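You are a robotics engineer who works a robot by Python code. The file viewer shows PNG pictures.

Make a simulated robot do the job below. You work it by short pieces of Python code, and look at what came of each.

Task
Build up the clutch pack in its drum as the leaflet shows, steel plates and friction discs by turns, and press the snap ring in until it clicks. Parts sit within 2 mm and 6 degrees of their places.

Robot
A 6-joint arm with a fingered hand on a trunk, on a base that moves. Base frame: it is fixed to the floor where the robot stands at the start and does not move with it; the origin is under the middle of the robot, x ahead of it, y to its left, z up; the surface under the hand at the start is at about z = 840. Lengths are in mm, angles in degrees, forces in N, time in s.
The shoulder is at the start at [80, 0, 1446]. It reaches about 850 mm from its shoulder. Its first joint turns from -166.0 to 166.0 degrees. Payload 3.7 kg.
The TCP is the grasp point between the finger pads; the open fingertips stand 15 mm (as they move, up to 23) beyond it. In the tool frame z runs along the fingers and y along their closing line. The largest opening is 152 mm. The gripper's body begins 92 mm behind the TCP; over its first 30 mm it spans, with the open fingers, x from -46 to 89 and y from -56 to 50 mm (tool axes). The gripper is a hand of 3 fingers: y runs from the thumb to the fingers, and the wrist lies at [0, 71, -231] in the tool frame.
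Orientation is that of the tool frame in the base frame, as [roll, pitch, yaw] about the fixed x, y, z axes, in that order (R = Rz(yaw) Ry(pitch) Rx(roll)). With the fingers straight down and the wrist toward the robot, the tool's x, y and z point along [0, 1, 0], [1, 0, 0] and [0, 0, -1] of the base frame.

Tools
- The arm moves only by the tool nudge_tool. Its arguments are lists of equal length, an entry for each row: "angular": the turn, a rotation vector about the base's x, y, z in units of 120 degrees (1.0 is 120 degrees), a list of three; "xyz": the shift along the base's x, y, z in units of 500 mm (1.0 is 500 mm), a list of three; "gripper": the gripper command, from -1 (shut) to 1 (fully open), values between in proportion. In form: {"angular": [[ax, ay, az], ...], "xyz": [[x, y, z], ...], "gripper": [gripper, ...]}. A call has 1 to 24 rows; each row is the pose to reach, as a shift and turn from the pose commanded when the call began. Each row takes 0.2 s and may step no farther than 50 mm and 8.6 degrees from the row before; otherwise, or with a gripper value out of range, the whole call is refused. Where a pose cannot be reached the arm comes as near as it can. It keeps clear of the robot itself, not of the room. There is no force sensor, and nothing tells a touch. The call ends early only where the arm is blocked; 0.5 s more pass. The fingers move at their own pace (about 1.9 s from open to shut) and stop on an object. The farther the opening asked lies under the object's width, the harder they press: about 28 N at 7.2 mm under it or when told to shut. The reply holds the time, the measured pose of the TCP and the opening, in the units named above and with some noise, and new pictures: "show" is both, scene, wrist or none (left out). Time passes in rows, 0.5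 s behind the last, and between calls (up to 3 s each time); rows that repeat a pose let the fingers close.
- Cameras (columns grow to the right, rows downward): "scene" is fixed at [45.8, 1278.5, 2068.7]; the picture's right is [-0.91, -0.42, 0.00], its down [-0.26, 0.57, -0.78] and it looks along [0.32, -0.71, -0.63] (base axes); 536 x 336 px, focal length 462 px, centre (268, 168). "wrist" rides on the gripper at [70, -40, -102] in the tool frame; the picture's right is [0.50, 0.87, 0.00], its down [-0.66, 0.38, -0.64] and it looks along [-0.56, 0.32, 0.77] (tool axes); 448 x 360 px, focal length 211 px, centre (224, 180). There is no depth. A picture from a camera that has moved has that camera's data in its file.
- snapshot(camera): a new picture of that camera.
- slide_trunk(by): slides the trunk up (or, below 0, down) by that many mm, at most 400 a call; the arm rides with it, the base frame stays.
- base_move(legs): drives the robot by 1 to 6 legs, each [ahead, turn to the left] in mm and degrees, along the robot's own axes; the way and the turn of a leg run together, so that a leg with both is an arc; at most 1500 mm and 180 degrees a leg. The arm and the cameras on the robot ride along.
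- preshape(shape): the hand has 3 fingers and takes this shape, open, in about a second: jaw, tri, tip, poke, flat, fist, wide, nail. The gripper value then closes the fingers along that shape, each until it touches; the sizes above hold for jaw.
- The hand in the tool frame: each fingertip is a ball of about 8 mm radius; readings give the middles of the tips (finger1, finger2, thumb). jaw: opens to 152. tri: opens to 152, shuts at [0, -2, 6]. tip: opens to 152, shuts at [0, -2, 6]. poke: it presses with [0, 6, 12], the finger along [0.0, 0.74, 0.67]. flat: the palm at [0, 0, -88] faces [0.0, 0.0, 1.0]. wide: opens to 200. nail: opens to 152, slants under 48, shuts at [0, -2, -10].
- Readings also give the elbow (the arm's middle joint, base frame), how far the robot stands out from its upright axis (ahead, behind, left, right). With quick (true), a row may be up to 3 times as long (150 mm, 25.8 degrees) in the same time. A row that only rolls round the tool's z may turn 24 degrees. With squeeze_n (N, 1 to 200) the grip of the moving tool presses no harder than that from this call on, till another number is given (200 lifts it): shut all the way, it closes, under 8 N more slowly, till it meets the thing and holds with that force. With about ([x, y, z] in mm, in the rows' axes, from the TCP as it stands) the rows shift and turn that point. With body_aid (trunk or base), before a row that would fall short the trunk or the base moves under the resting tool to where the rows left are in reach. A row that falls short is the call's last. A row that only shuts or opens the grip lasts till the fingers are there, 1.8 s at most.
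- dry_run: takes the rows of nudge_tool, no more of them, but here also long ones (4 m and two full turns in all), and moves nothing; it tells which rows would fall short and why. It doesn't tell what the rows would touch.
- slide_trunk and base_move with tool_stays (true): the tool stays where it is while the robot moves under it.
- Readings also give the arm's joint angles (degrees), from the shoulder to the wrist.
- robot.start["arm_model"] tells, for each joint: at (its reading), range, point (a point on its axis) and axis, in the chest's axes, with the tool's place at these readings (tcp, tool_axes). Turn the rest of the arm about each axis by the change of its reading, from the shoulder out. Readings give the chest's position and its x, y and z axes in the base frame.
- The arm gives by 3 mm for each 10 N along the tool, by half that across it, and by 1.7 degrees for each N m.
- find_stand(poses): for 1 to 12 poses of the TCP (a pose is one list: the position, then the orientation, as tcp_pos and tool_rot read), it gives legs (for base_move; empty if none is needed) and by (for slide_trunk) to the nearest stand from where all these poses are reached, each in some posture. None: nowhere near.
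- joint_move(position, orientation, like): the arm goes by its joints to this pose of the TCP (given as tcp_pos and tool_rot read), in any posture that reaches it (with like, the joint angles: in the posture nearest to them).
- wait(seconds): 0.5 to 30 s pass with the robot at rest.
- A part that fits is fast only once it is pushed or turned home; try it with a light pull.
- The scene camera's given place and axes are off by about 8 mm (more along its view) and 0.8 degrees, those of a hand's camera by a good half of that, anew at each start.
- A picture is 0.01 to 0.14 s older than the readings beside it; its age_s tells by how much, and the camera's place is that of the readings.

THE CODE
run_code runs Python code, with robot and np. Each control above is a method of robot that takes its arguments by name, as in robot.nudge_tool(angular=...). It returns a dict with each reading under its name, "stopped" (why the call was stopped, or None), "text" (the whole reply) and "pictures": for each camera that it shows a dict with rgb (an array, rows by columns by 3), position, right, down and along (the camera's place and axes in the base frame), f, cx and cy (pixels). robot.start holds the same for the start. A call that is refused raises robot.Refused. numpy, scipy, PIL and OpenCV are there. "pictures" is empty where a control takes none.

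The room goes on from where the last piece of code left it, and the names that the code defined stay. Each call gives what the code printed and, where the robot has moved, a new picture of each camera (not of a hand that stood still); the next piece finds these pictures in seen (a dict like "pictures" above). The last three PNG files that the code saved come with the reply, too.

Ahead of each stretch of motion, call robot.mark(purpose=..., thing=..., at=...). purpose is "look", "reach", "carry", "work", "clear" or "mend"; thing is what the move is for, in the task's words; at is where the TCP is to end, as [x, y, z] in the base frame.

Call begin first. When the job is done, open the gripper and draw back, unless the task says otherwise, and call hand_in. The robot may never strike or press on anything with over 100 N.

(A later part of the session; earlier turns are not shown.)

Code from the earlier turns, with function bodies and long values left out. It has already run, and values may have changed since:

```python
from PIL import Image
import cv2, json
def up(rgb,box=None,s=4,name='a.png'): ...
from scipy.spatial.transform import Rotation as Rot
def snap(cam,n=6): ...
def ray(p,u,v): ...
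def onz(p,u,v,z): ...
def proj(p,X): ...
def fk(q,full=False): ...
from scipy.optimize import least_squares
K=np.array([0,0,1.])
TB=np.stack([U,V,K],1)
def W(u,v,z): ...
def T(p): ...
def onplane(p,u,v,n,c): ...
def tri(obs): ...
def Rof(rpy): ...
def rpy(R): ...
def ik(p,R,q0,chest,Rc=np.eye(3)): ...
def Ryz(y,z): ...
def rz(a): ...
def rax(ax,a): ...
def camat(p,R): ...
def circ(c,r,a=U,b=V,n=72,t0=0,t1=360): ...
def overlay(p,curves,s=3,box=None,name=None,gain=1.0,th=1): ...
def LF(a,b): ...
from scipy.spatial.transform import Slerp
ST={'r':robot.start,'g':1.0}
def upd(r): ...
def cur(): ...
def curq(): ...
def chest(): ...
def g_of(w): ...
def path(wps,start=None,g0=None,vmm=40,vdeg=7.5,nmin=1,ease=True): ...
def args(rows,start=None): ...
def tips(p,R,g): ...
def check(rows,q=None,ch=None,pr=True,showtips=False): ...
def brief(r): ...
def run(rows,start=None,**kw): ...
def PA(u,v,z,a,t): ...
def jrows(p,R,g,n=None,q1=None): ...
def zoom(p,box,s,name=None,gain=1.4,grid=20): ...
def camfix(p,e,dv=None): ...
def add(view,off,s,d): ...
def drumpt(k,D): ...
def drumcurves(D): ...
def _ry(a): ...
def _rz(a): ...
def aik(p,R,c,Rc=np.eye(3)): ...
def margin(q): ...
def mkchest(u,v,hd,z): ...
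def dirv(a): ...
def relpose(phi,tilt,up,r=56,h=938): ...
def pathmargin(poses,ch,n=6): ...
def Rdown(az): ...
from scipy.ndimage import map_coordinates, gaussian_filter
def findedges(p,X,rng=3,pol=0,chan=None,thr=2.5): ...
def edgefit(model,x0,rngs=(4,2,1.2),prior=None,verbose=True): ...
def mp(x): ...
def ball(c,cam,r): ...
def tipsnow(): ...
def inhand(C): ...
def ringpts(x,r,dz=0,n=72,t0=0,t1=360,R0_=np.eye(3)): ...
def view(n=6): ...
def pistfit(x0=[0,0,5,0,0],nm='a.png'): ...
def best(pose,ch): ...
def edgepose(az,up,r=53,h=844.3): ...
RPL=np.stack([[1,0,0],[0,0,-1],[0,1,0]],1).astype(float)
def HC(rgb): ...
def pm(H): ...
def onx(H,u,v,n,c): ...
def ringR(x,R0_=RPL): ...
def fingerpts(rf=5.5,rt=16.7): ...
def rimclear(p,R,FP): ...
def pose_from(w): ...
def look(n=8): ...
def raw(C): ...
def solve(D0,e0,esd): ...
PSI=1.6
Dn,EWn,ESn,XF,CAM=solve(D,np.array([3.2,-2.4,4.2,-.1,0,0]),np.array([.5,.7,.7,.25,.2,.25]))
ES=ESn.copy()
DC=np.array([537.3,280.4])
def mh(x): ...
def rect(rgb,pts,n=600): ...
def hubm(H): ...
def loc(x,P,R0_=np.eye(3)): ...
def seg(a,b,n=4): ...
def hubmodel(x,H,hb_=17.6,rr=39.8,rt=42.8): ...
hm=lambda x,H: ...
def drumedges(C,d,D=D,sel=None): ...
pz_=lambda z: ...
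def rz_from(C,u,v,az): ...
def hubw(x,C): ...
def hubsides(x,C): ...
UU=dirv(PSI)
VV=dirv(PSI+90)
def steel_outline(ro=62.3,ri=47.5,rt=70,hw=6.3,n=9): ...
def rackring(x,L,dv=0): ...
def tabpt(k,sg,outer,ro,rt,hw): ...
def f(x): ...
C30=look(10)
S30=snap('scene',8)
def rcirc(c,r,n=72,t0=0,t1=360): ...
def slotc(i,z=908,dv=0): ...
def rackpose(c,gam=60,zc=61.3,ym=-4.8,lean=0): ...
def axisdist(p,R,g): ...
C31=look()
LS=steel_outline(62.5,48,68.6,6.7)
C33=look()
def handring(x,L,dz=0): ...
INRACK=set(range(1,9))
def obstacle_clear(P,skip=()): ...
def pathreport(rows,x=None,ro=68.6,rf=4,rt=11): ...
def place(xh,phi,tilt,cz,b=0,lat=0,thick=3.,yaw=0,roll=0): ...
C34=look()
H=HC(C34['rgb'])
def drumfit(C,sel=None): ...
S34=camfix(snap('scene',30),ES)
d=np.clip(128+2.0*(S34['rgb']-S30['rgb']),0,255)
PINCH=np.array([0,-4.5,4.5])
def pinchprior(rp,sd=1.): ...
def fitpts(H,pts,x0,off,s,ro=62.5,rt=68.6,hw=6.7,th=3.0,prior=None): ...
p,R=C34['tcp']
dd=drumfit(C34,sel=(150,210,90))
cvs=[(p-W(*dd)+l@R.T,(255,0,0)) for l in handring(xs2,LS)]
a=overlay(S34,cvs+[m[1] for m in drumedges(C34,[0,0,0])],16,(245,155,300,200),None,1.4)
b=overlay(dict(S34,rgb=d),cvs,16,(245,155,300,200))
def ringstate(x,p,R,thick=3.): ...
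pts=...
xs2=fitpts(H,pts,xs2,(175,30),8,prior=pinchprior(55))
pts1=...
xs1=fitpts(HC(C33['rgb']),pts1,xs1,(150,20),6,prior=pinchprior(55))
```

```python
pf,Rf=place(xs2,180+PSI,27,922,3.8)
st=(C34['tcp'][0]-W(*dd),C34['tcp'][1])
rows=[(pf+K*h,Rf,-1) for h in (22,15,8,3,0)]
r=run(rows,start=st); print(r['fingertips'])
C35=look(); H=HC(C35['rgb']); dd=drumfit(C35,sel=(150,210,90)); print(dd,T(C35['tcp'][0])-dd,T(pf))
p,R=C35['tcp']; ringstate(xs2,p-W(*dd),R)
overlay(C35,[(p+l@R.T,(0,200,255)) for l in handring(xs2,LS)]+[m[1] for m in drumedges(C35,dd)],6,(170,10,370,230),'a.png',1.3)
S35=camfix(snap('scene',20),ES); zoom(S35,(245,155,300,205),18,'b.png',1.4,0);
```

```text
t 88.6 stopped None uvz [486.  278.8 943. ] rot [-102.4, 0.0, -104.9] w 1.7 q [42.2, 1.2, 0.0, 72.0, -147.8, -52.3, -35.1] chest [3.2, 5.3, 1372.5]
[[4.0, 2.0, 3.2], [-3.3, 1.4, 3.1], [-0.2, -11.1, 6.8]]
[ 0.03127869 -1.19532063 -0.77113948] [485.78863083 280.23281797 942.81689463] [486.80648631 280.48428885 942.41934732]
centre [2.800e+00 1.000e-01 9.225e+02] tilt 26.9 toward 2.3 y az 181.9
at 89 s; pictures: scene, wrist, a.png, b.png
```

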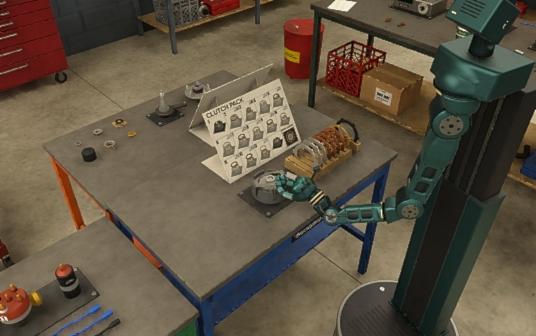

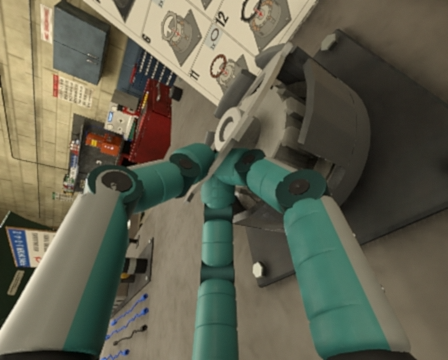

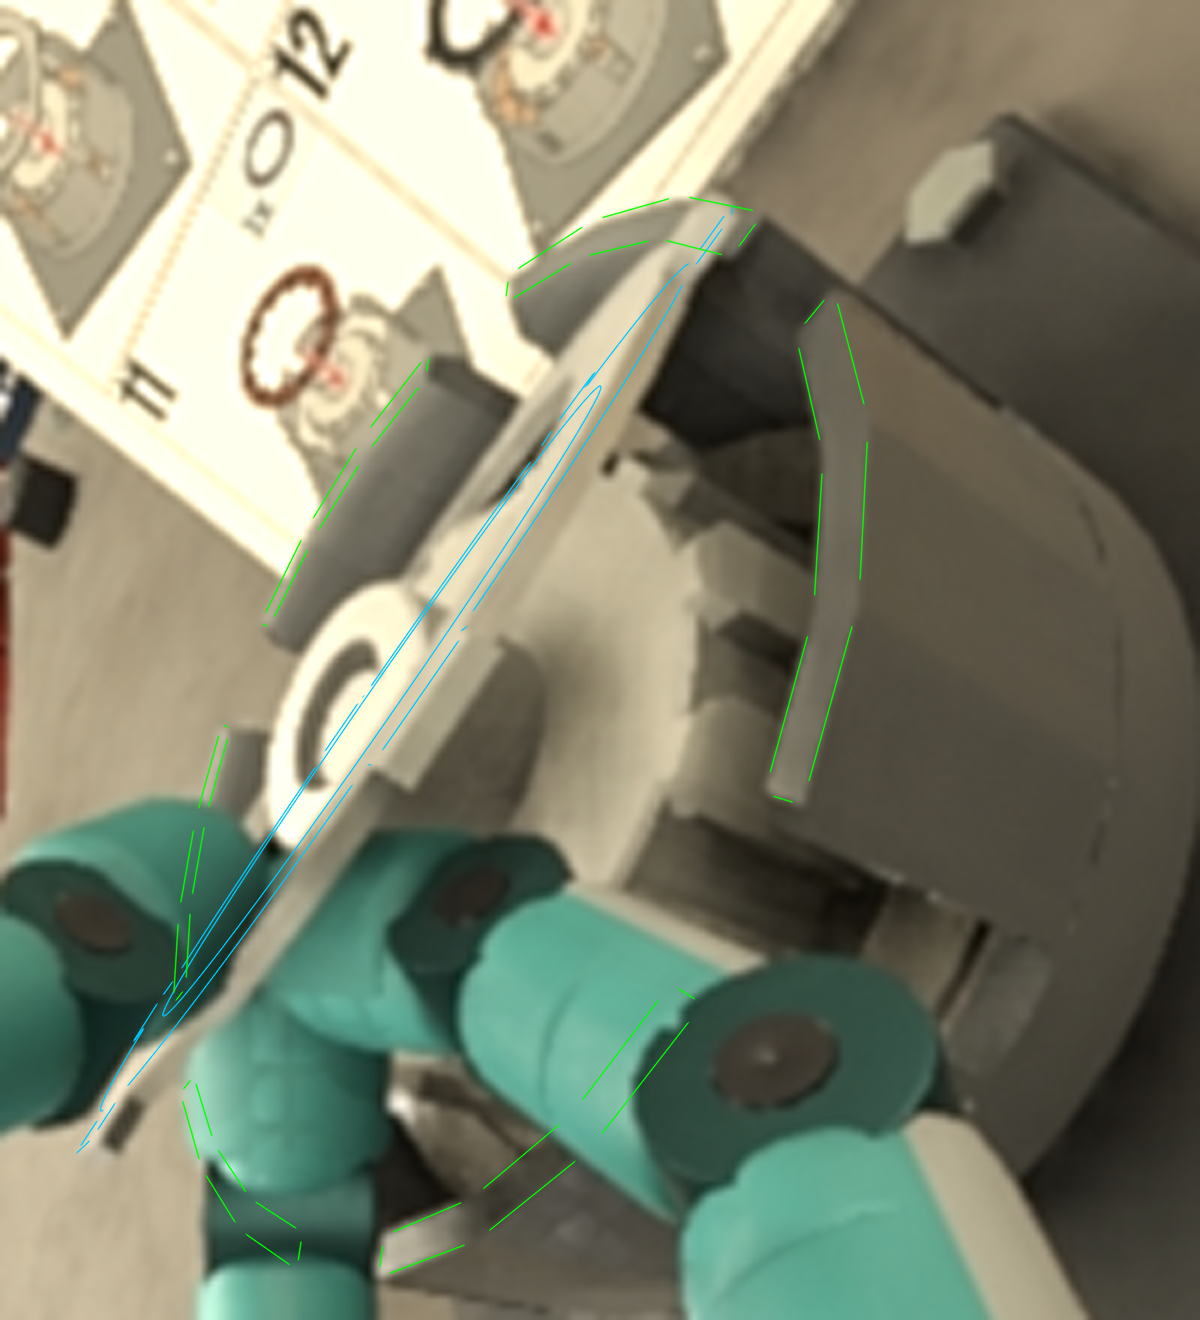

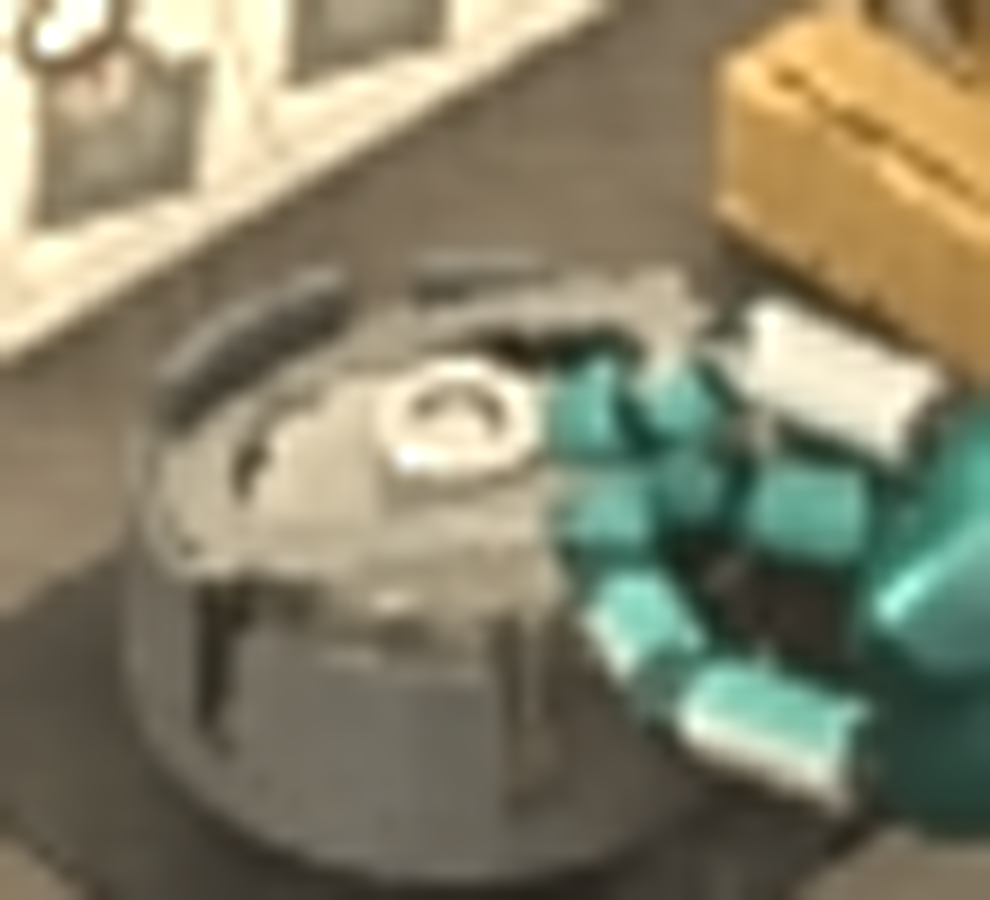

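```python
pts=[(0,1,1,0,712,192),(0,1,1,1,740,207),(0,1,0,0,668,252),(60,-1,1,0,468,628),(60,-1,1,1,502,648),(60,1,1,0,378,768),(60,1,1,1,412,790),(120,-1,1,0,100,1140),(120,-1,1,1,120,1152),(120,-1,0,0,125,1097),(120,-1,0,1,145,1107)]
xs3=fitpts(H,pts,xs2,(170,10),6,prior=pinchprior(55)); ringstate(xs3,p-W(*dd),R)
def release(pf,Rf,w=16,up=4.5,back=34,thing='steel plate'):
    yv,zv=Rf[:,1],Rf[:,2]; g=g_of(w)
    end=pf-yv*(up+10)-zv*back
    robot.mark(purpose='clear',thing=thing,at=end.tolist())
    rows=[(pf-yv*up*.5,Rf,g),(pf-yv*up-zv*2,Rf,g),(pf-yv*up-zv*11,Rf,g),(pf-yv*(up+2)-zv*24,Rf,g),(end,Rf,g)]
    return run(rows,start=ST['cmd'])
r=release(pf,Rf)
C36=look(); dd=drumfit(C36); print(dd)
def indrum(z,L,spin=0,d=(0,0,0)):
    R=TB@rz(PSI+spin); return [W(DC[0]+d[0],DC[1]+d[1],z+d[2])+l@R.T for l in L]
overlay(C36,[(l,(0,200,255)) for l in indrum(878,LS,30,dd)],6,(170,10,370,230),'a.png',1.4)
S36=camfix(snap('scene',20),ES); zoom(S36,(245,155,300,205),18,'b.png',1.4,0);
```

```text
[  7.65   3.52  57.73 -10.98  -1.37   5.72] sd [0.19 0.35 0.34 0.32 0.21 0.2 ] 
 [ 0.3 -0.7 -0.3  0.2 -0.1  0.4  0.6 -0.4  0.1 -0.  -0.1  0.3 -0.7  0.1
 -0.5  0.2  0.1  0.5  0.2 -1.   0.7 -0.4 -0.3  0.4]
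centre [ 4.000e+00 -7.000e-01  9.256e+02] tilt 23.4 toward 2.5 y az 181.2
t 90.1 stopped None uvz [455.6 275.9 962. ] rot [-102.6, 0.0, -105.1] w 16.4 q [38.7, -4.7, 0.0, 83.3, -142.0, -49.7, -42.8] chest [3.1, 5.0, 1372.5]
[ 0.16574776 -1.07391007 -1.35485594]
at 90 s; pictures: scene, wrist, a.png, b.png
```

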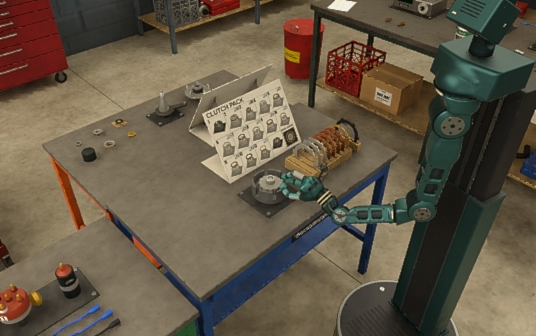

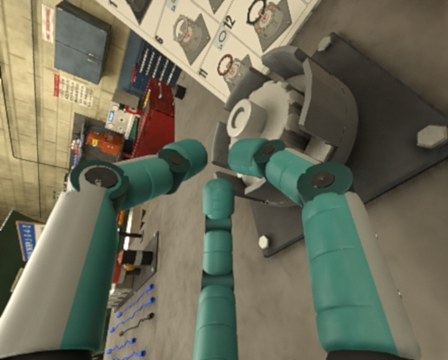

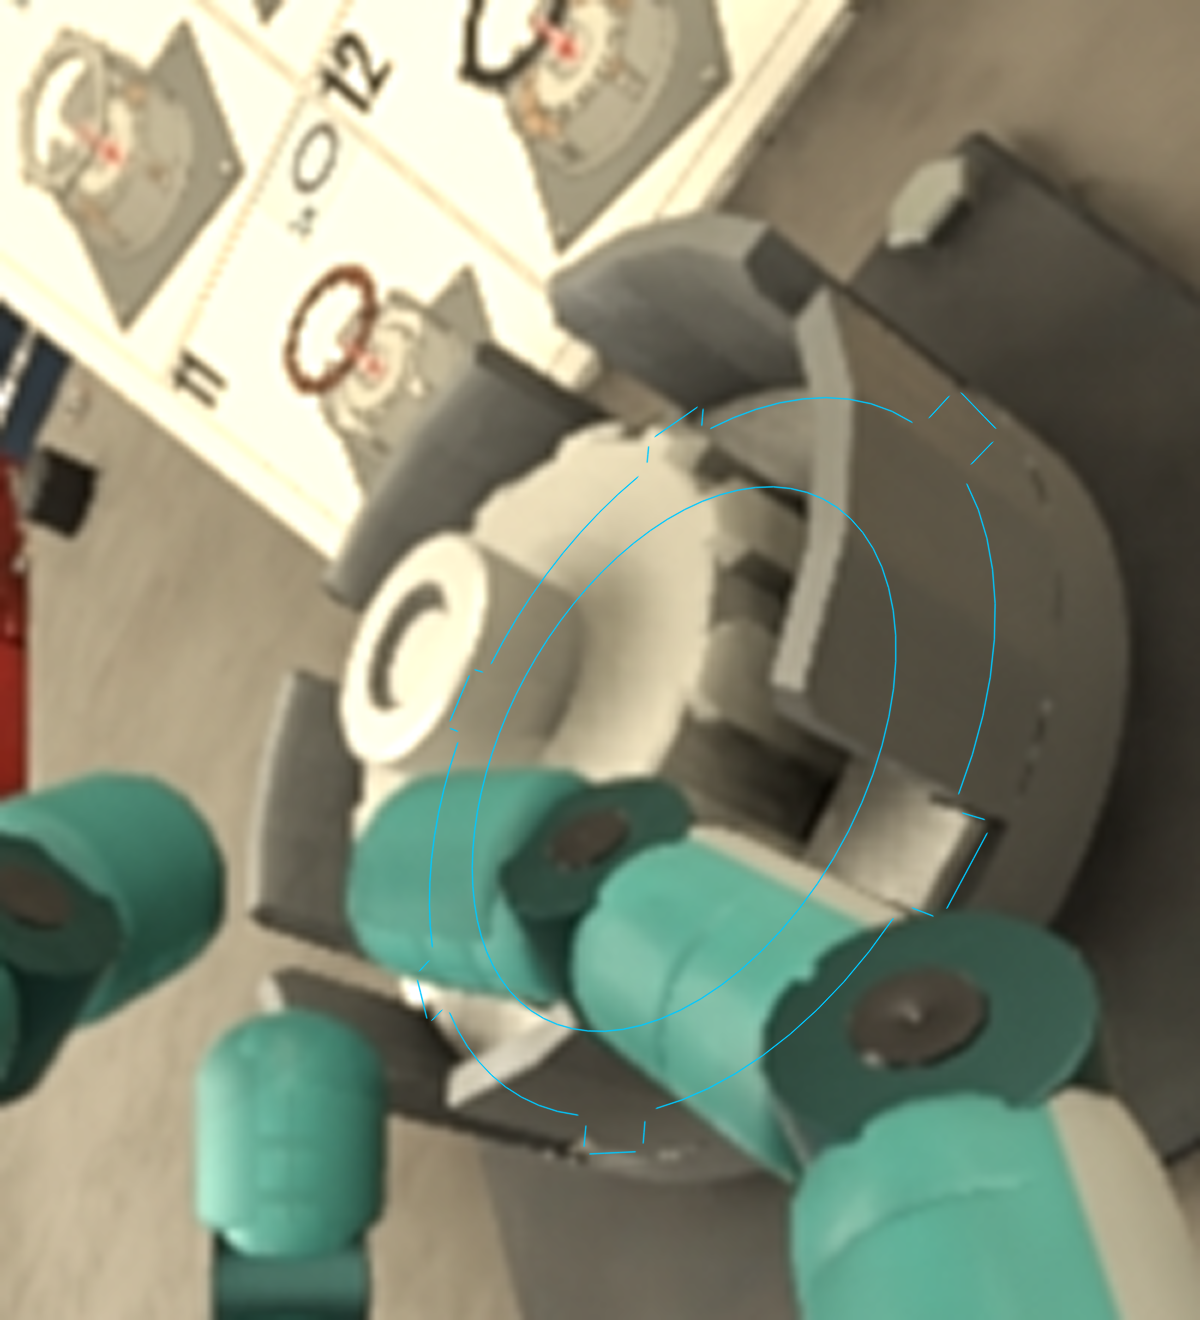

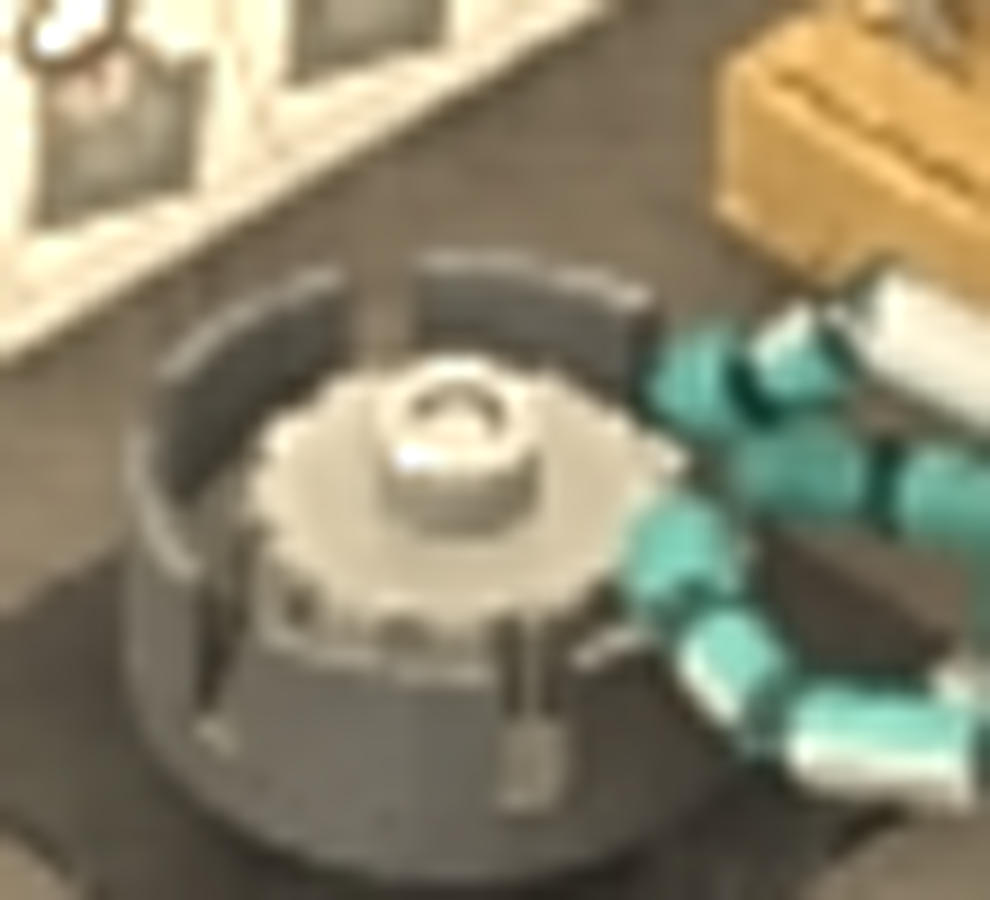

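```python
def rectify(C,c,a,b,half=72,s=4,gain=1.4):
    g=np.arange(-half,half,1/s)+.5/s; X=c+g[None,:,None]*a-g[:,None,None]*b; x=proj(C,X)
    return np.clip(np.stack([map_coordinates(np.asarray(C['rgb'],float)[...,k],[x[...,1]-.5,x[...,0]-.5],order=3,cval=0) for k in range(3)],-1)*gain,0,255).astype('uint8')
def marks(im,half=72,s=4,radii=(41,45.7,61),step=15):
    im=im.copy(); c=half*s
    for r_ in radii: cv2.circle(im,(int(c),int(c)),int(r_*s),(0,255,0),1,cv2.LINE_AA)
    for a in range(0,360,step):
        e=np.array([np.cos(np.radians(a)),-np.sin(np.radians(a))]); cv2.line(im,tuple((c+e*64*s).astype(int).tolist()),tuple((c+e*68*s).astype(int).tolist()),(0,255,255),1,cv2.LINE_AA)
        if a%30==0: cv2.putText(im,str(a),tuple((c+e*35*s-[12,-4]).astype(int).tolist()),0,.4,(0,255,255),1)
    return im
ims=[marks(rectify(C30,slotc(i,dv=-1.7),UU,K)) for i in (4,5,6,7)]
Image.fromarray(np.vstack([np.hstack(ims[:2]),np.hstack(ims[2:])])).save('a.png')
ims=[marks(rectify(C,slotc(i,dv=1.7),UU,K)) for C,i in ((C31,4),(C33,4),(C31,5),(CAM['W1'],4))]
Image.fromarray(np.vstack([np.hstack(ims[:2]),np.hstack(ims[2:])])).save('b.png')
```

```text
at 90 s; pictures: a.png, b.png
```

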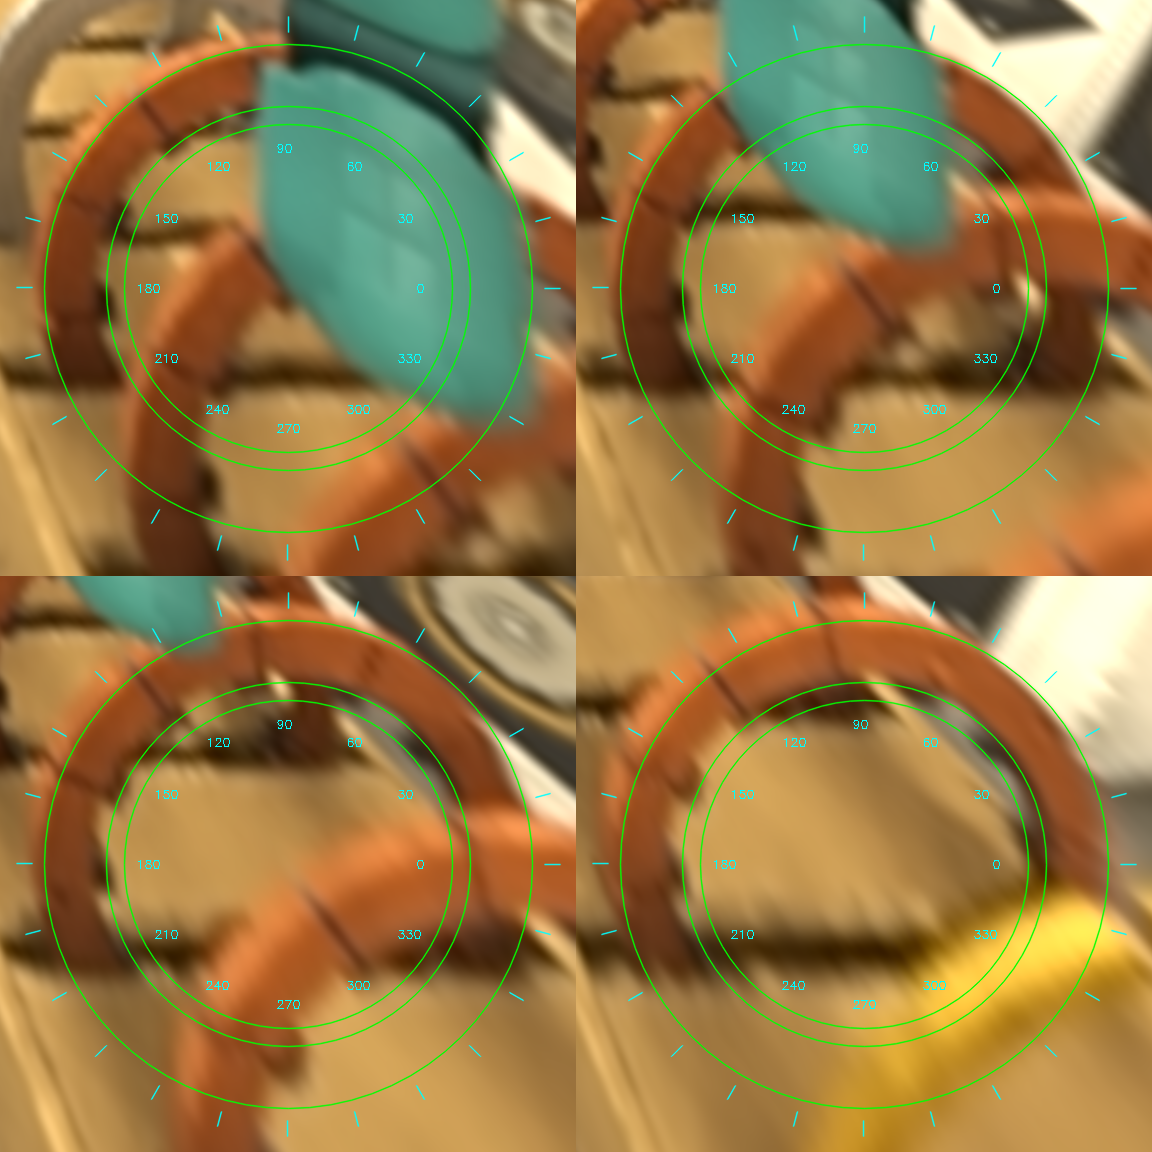

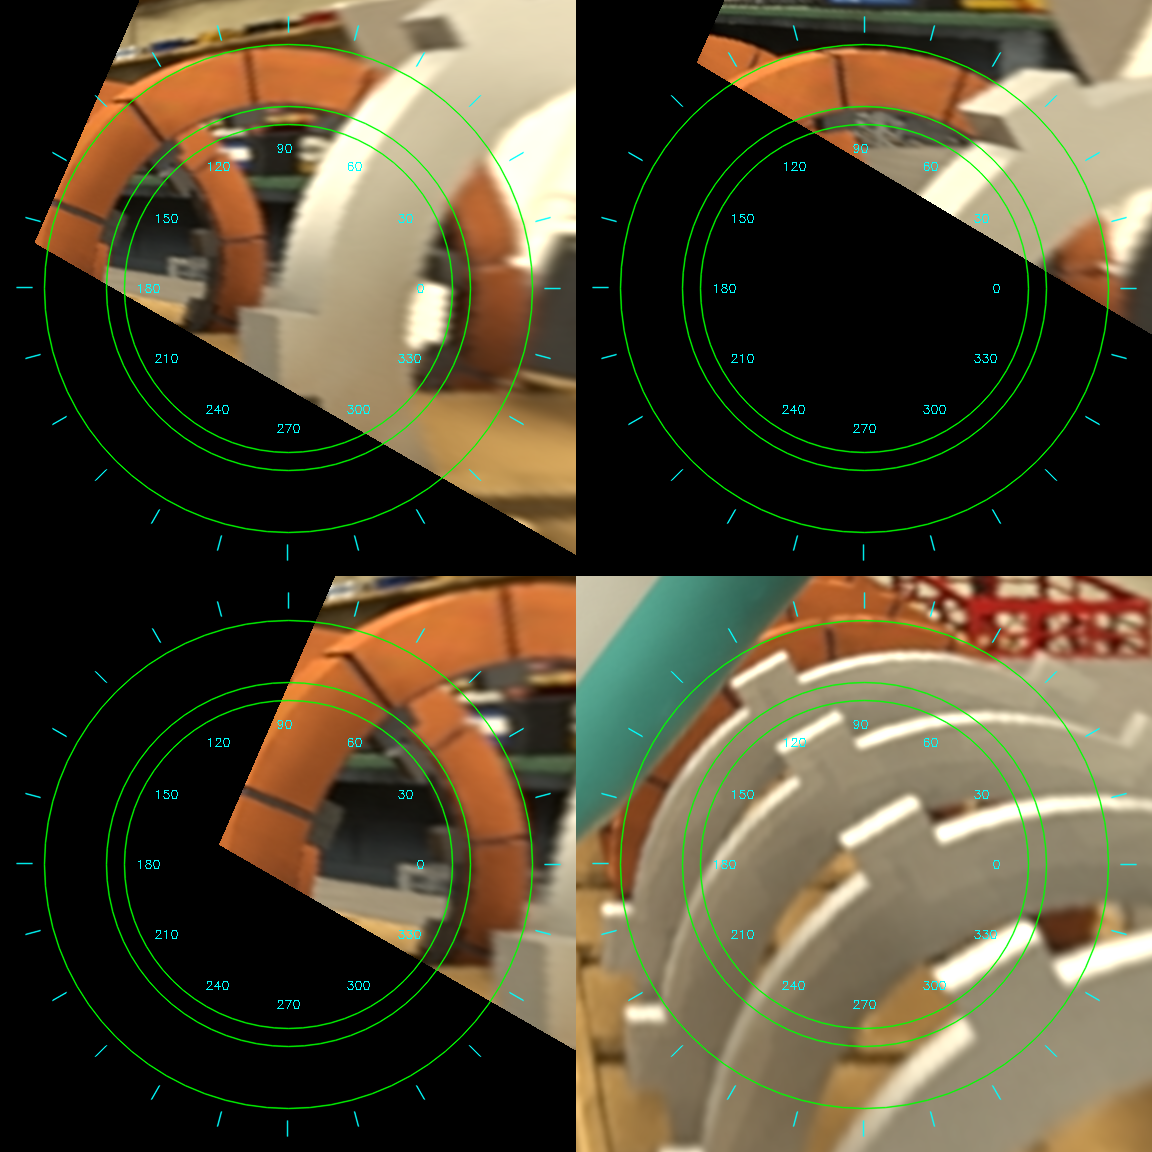

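```python
w=snap('wrist',1); print('settled',T(pose_from(w)[0]),'reply',T(cur()[0]),'cmd',T(ST['cmd'][0]))
def blend(a=.6):
    """best guess of the pose now commanded: mix of the tracked command and the readings"""
    w=snap('wrist',1); p1,R1=pose_from(w); p2,R2=cur(); p,R=ST['cmd']
    return p+a*((p1+p2)/2-p),Rot.from_matrix([R,R1,R2]).mean(weights=[1-a,a/2,a/2]).as_matrix()
def soften(rows):
    (p0_,R0_,g0_),(p1,R1,g1)=rows[-2:]; sl=Slerp([0,1],Rot.from_matrix([R0_,R1]))
    return rows[:-1]+[(p0_+(p1-p0_)*.75,sl(.75).as_matrix(),g1),rows[-1]]
def reach_rows(c,gam,w=15,ym=-4.3,zc=60.0,st=None):
    pg,Rg=rackpose(c,gam,zc,ym); zv=Rg[:,2]; pre=pg-zv*22
    p_,R_=st; sl=Slerp([0,1],Rot.from_matrix([R_,Rg])); a=T(p_); b=T(pre-zv*24)
    wp=[(W(a[0]*.5+b[0]*.5-8,a[1]*.45+b[1]*.55,max(a[2],b[2])+8),sl(.55).as_matrix(),g_of(w)),(pre-zv*22+VV*6,sl(.96).as_matrix(),g_of(w)),(pre,Rg,g_of(w))]
    return pg,Rg,soften(path(wp,start=st,vmm=40,vdeg=7.5))
st=blend()
pg,Rg,rows=reach_rows(slotc(4),67.5,st=st)
pathreport(rows,rf=15.5,rt=15.5)
```

```text
settled [454.89163428 275.94149577 961.21388951] reply [455.57816627 275.90711194 962.        ] cmd [456.97236954 276.78669542 963.92523674]
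[454. 262. 965.] [  39.   -6.   85. -139.  -51.  -42.] 0.0  fingers {'rings': 153, 'box': 128, 'drum': 28}
[452. 238. 967.] [  41.   -8.   88. -133.  -52.  -40.] 0.0  fingers {'rings': 138, 'box': 114, 'drum': 35}
[450. 213. 969.] [  43.   -9.   91. -128.  -53.  -38.] 0.0  fingers {'rings': 121, 'box': 100, 'drum': 43}
[449. 189. 970.] [  45.  -11.   94. -123.  -54.  -36.] 0.0  fingers {'rings': 103, 'box': 87, 'drum': 55}
[448. 164. 970.] [  49.  -12.   97. -117.  -53.  -34.] 0.0  fingers {'rings': 86, 'box': 76, 'drum': 69}
[448. 139. 971.] [  52.  -14.  100. -111.  -52.  -33.] 0.0  fingers {'rings': 67, 'box': 68, 'drum': 86}
[449. 114. 971.] [  57.  -14.  103. -105.  -50.  -33.] 0.0  fingers {'rings': 50, 'box': 64, 'drum': 105}
[449.  88. 969.] [ 62. -15. 106. -97. -47. -33.] 0.0  fingers {'rings': 39, 'box': 64, 'drum': 125}
[449.  61. 966.] [ 68. -16. 108. -89. -44. -35.] 0.0  fingers {'rings': 36, 'box': 62, 'drum': 147}
[450.  34. 961.] [ 74. -15. 110. -79. -41. -38.] 0.0  fingers {'rings': 35, 'box': 58, 'drum': 170}
[453.   9. 955.] [ 81. -14. 110. -67. -39. -44.] 0.0  fingers {'rings': 31, 'box': 51, 'drum': 193}
[460. -14. 947.] [ 86. -12. 109. -55. -38. -50.] 0.0  fingers {'rings': 24, 'box': 41, 'drum': 213}
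[475. -17. 941.] [ 86.  -9. 106. -53. -40. -50.] 0.0  fingers {'rings': 10, 'box': 31, 'drum': 212}
[480. -18. 939.] [ 86.  -8. 105. -52. -40. -50.] 0.0  fingers {'rings': 6, 'box': 27, 'drum': 212}
at 90 s; pictures: none, as the robot has not moved
```

```python
st=blend(); pg,Rg,rows=reach_rows(slotc(4),67.5,st=st)
pathreport(rows)
robot.mark(purpose='reach',thing='friction disc',at=pg.tolist()); r=run(rows,start=st)
C=look(8); zoom(C,(0,0,448,360),3,'a.png',1.3,0)
print(T(C['tcp'][0]),T(rows[-1][0]))
```

```text
[454. 262. 965.] [  39.   -6.   85. -139.  -51.  -42.] 0.0  fingers {'rings': 158, 'box': 133, 'drum': 32}
[452. 238. 967.] [  41.   -8.   88. -133.  -52.  -40.] 0.0  fingers {'rings': 142, 'box': 119, 'drum': 39}
[450. 213. 969.] [  43.   -9.   91. -128.  -53.  -38.] 0.0  fingers {'rings': 125, 'box': 105, 'drum': 48}
[449. 189. 970.] [  45.  -11.   94. -123.  -54.  -36.] 0.0  fingers {'rings': 106, 'box': 91, 'drum': 60}
[448. 164. 970.] [  49.  -12.   97. -117.  -53.  -34.] 0.0  fingers {'rings': 88, 'box': 79, 'drum': 74}
[448. 139. 971.] [  52.  -14.  100. -111.  -52.  -33.] 0.0  fingers {'rings': 68, 'box': 71, 'drum': 90}
[449. 114. 971.] [  57.  -14.  103. -105.  -50.  -33.] 0.0  fingers {'rings': 51, 'box': 68, 'drum': 108}
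[449.  88. 969.] [ 62. -15. 106. -97. -47. -33.] 0.0  fingers {'rings': 41, 'box': 67, 'drum': 128}
[449.  61. 966.] [ 68. -16. 108. -89. -44. -35.] 0.0  fingers {'rings': 38, 'box': 65, 'drum': 150}
[450.  34. 961.] [ 74. -15. 110. -79. -41. -38.] 0.0  fingers {'rings': 35, 'box': 62, 'drum': 173}
[453.   9. 955.] [ 81. -14. 110. -67. -39. -44.] 0.0  fingers {'rings': 31, 'box': 56, 'drum': 195}
[460. -14. 947.] [ 86. -12. 109. -55. -38. -50.] 0.0  fingers {'rings': 24, 'box': 46, 'drum': 215}
[475. -17. 941.] [ 86.  -9. 106. -53. -40. -50.] 0.0  fingers {'rings': 12, 'box': 34, 'drum': 214}
[480. -18. 939.] [ 86.  -8. 105. -52. -40. -50.] 0.0  fingers {'rings': 8, 'box': 30, 'drum': 214}
t 93.4 stopped None uvz [478.7 -19.1 940.6] rot [180.0, 67.5, 159.4] w 15.4 q [86.8, -8.4, 0.0, 105.5, -52.0, -39.2, -50.0] chest [2.9, 5.1, 1372.5]
[478.91965843 -19.13178941 940.70615167] [480.00194889 -18.47018121 939.38004145]
at 93 s; pictures: scene, wrist, a.png
```

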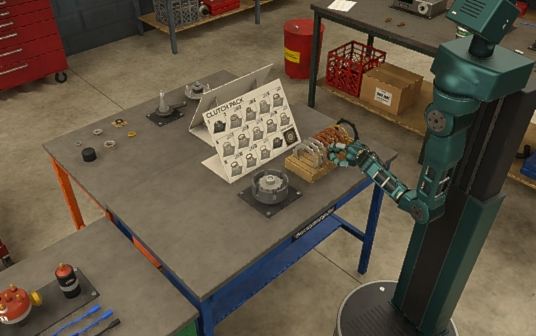

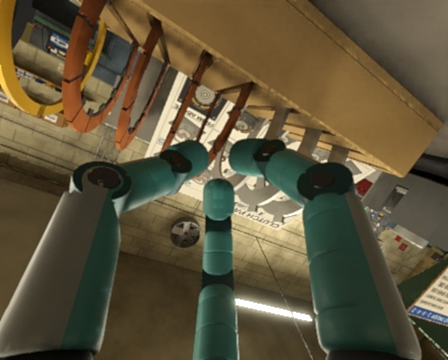

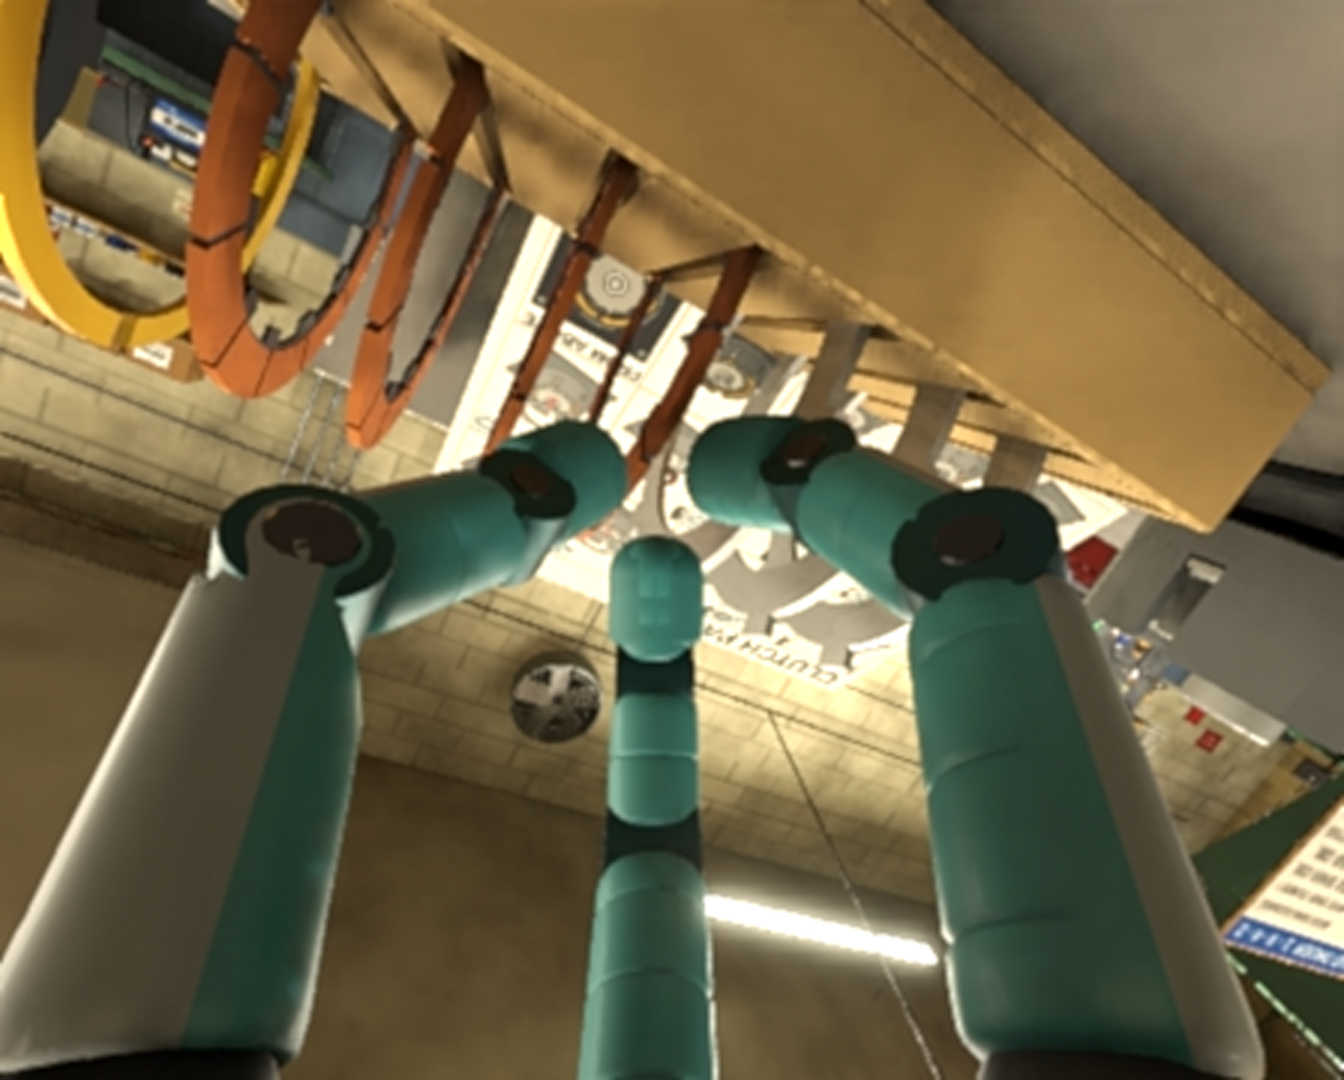

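```python
def rc(i,r,dv,t0=0,t1=360,n=90,z=908): return circ(slotc(i,z,dv),r,-UU,K,n,t0,t1)
cv=[]
for i in (4,5,6,7):
    for dv in (-1.9,1.9): cv.append((rc(i,61,dv),(0,255,0)))
    for a in np.arange(-7.5,120,30):
        c=slotc(i); e=-UU*np.cos(np.radians(a))+K*np.sin(np.radians(a))
        cv.append((seg(c+e*61-VV*2,c+e*61+VV*2,2),(0,255,255)))
overlay(C,cv,5,(40,0,290,200),'a.png',1.3)
zoom(C,(40,0,290,200),5,'b.png',1.3,0)
```

```text
at 93 s; pictures: a.png, b.png
```

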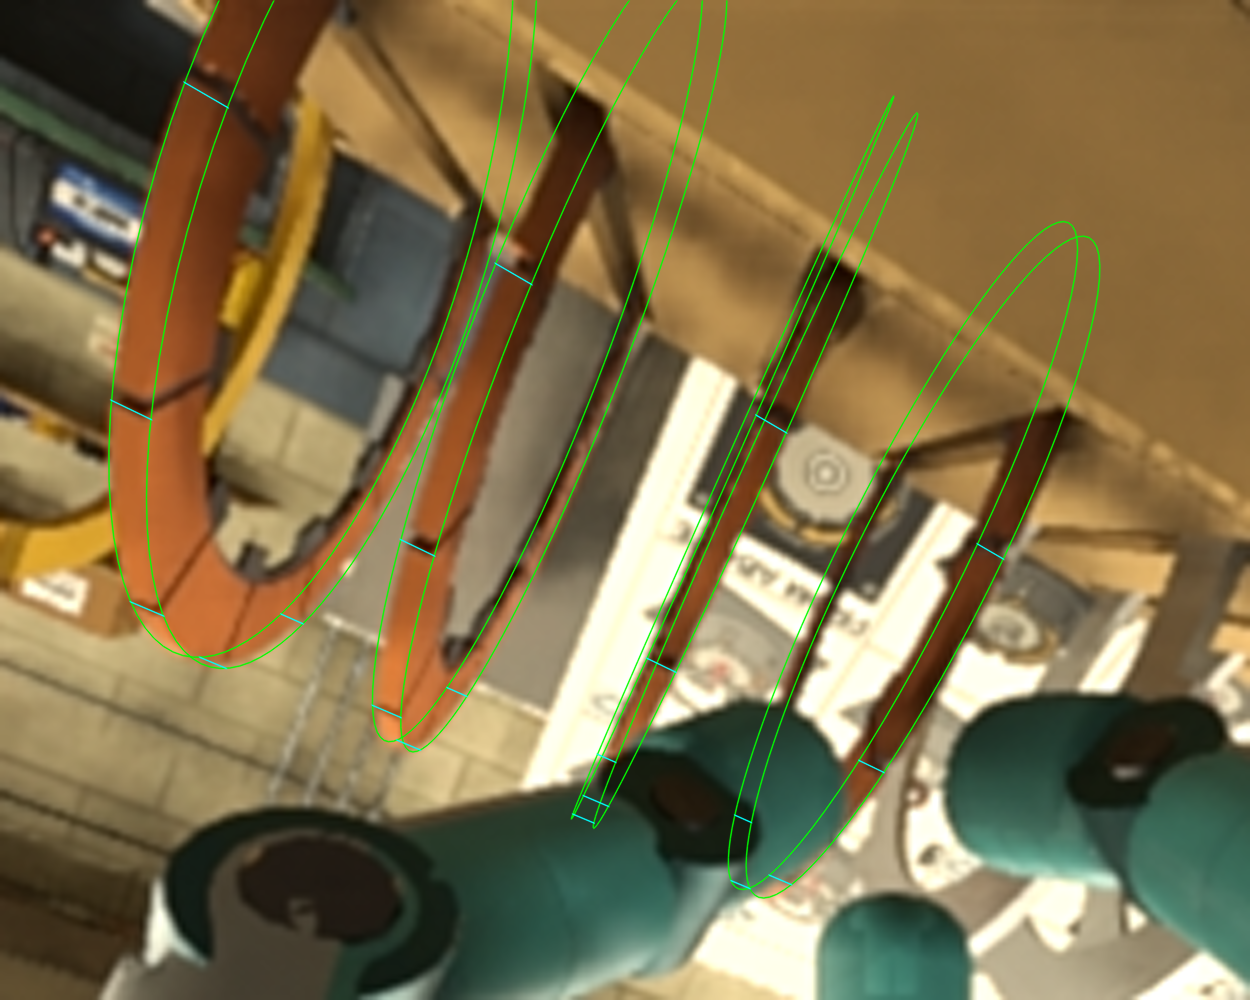

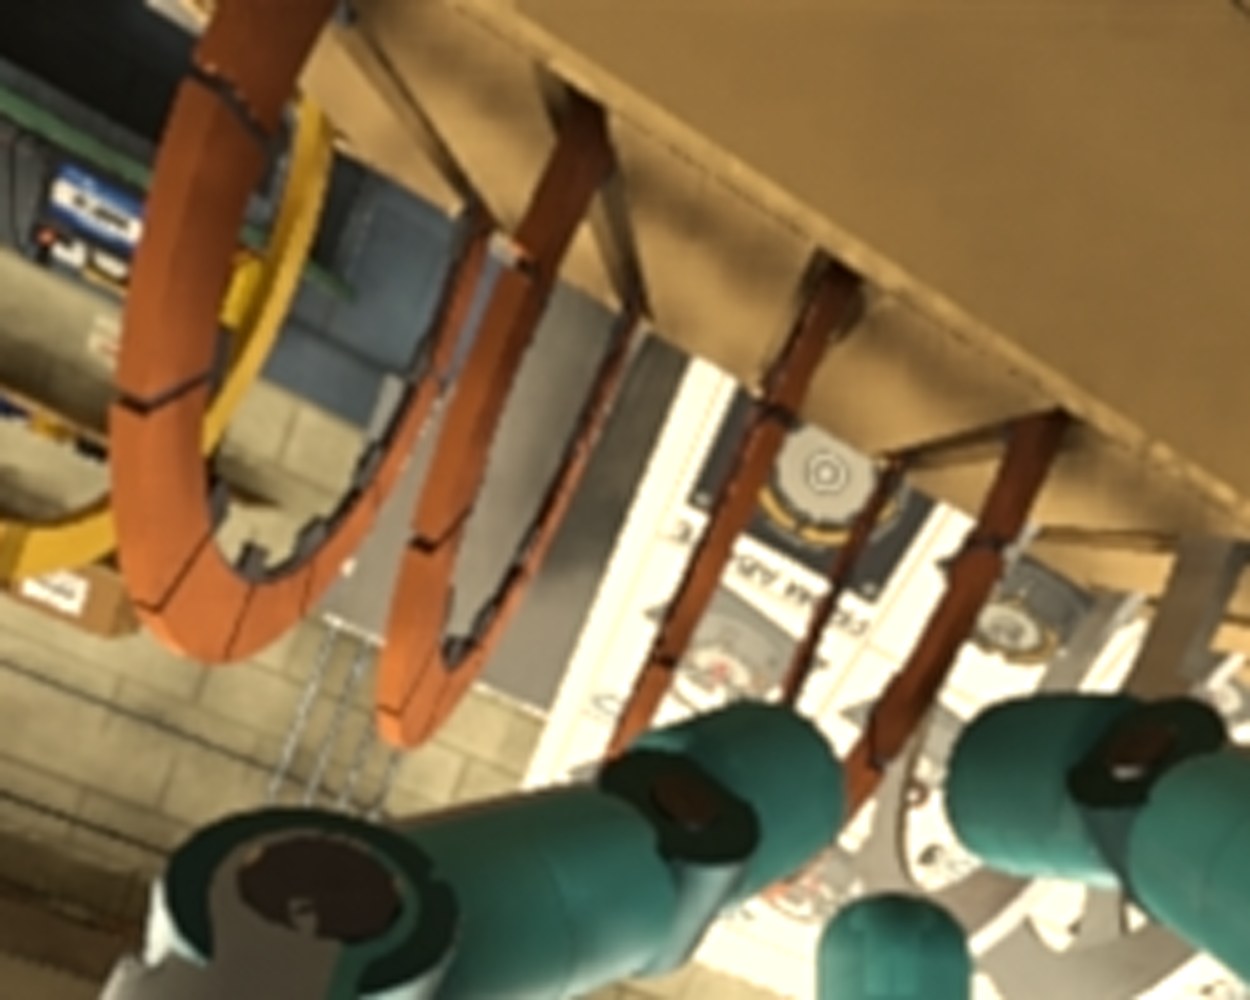

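```python
RED=(1,0,-1)
def rcx(i,x,r,sg,t0,t1,n): return circ(slotc(i)+UU*x[0]+VV*(x[1]+sg*x[4]/2)+K*x[2],r,-UU,K,n,t0,t1)
def mod(x):
    R_=x[3]
    return [(C,rcx(7,x,R_,-1,0,100,40),0,RED),(C,rcx(6,x,R_,-1,5,100,40),0,RED),(C,rcx(5,x,R_,-1,-4,35,20),0,RED),(C,rcx(5,x,R_,1,-4,35,20),0,RED),(C,rcx(4,x,R_,1,-4,25,20),0,RED),
            (C,rcx(4,x,R_,-1,150,185,12),0,RED),(C,rcx(7,x,R_,1,115,165,15),0,RED),(C,rcx(6,x,R_,1,115,185,15),0,RED),(C,rcx(7,x,x[5],1,10,70,20),0,RED),(C,rcx(6,x,x[5],1,10,70,20),0,RED),(C,rcx(4,x,x[5],-1,0,20,10),0,RED)]
x=edgefit(mod,[0,0,0,61,3.8,47],rngs=(2.5,1.5,1),prior=lambda x:np.r_[x[:3]/1.5,(x[3]-61)/1.,(x[4]-3.8)/.5,(x[5]-47)/1.5])
overlay(C,[m[1] for m in mod(x)],5,(40,0,290,200),'a.png',1.3);
```

```text
fit [-1.54  0.24 -0.36 60.84  2.85 46.95] sd [0.24 0.03 0.29 0.32 0.06 0.32] n [33, 31, 20, 17, 12, 6, 16, 16, 18, 20, 2] mad 0.24
at 93 s; pictures: a.png
```

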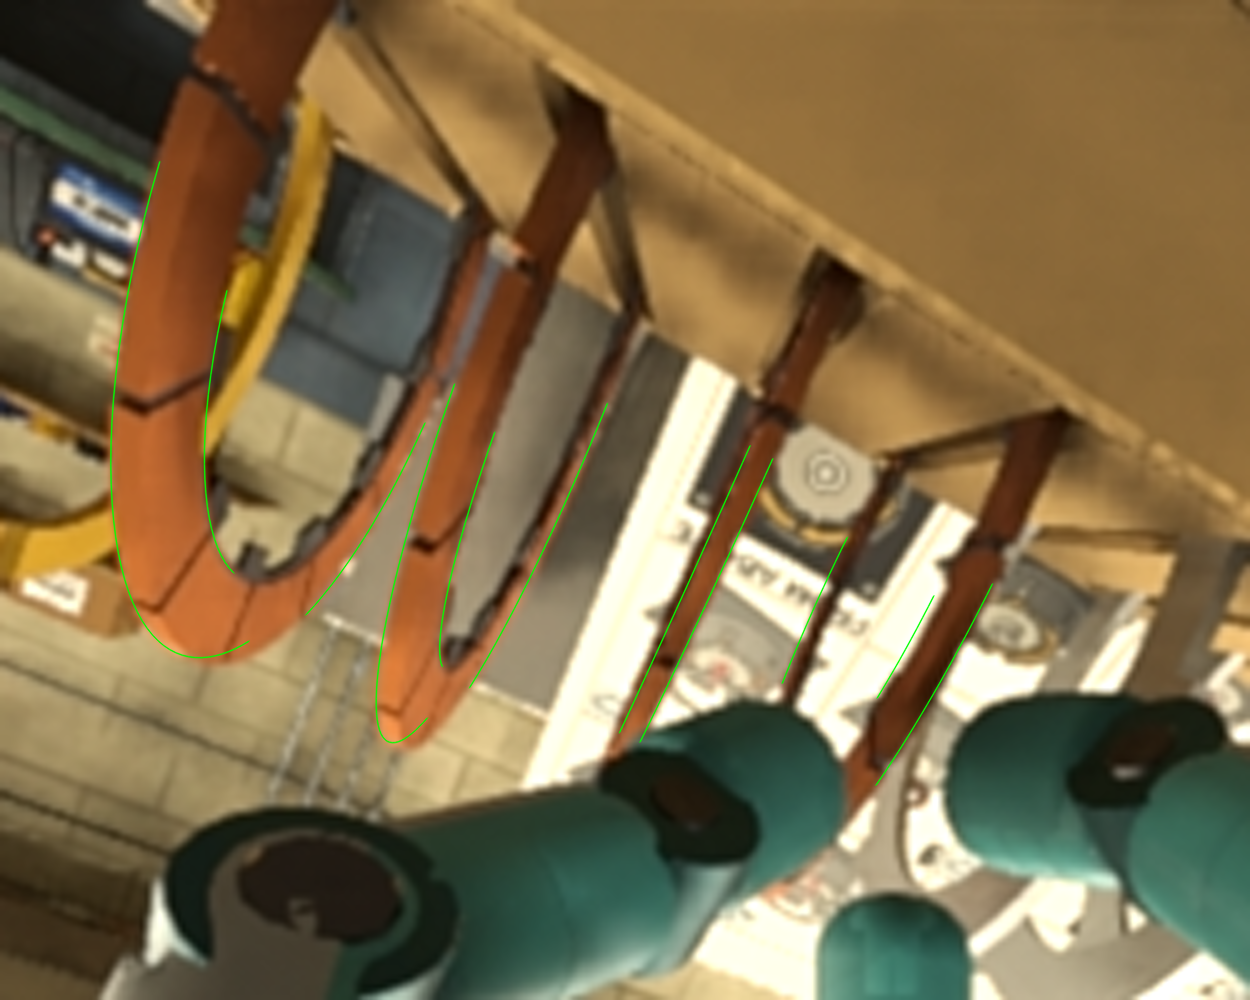

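```python
off=UU*x[0]*.7+VV*x[1]+K*x[2]*.7
st=(C['tcp'][0]-off,C['tcp'][1]); zv=Rg[:,2]; g=g_of(15)
robot.mark(purpose='reach',thing='friction disc',at=pg.tolist())
r=run([(pg-zv*d,Rg,g) for d in (13,5,0)]+[(pg,Rg,-1)]*2,start=st)
print(r['opening'] if 'opening' in r else r.keys())
INRACK.discard(4)
robot.mark(purpose='carry',thing='friction disc',at=(pg+K*56).tolist())
r=run([(pg+K*d,Rg,-1) for d in (5,16,32,48,56)],start=ST['cmd'])
C=look(8); zoom(C,(0,0,448,360),3,'a.png',1.3,0)
```

```text
t 95.3 stopped None uvz [499.4 -16.5 930. ] rot [-179.8, 67.5, 159.1] w 4.3 q [85.4, -4.9, 0.0, 99.8, -55.7, -39.5, -45.5] chest [3.2, 5.0, 1372.5]
dict_keys(['stopped', 'text', 'clock', 'tcp_pos', 'tool_rot', 'gripper_width', 'shape', 'fingertips', 'joint angles', 'elbow', "joints allow a turn about the tool's z of", 'trunk travel left (down, up)', 'robot x, y, heading', 'stands out', 'chest position', 'chest axes', 'pictures'])
t 96.7 stopped None uvz [500.9 -17.9 986.7] rot [179.9, 67.4, 158.9] w 3.8 q [85.4, -4.1, 0.0, 111.4, -45.5, -47.5, -59.5] chest [3.3, 5.0, 1372.5]
at 97 s; pictures: scene, wrist, a.png
```

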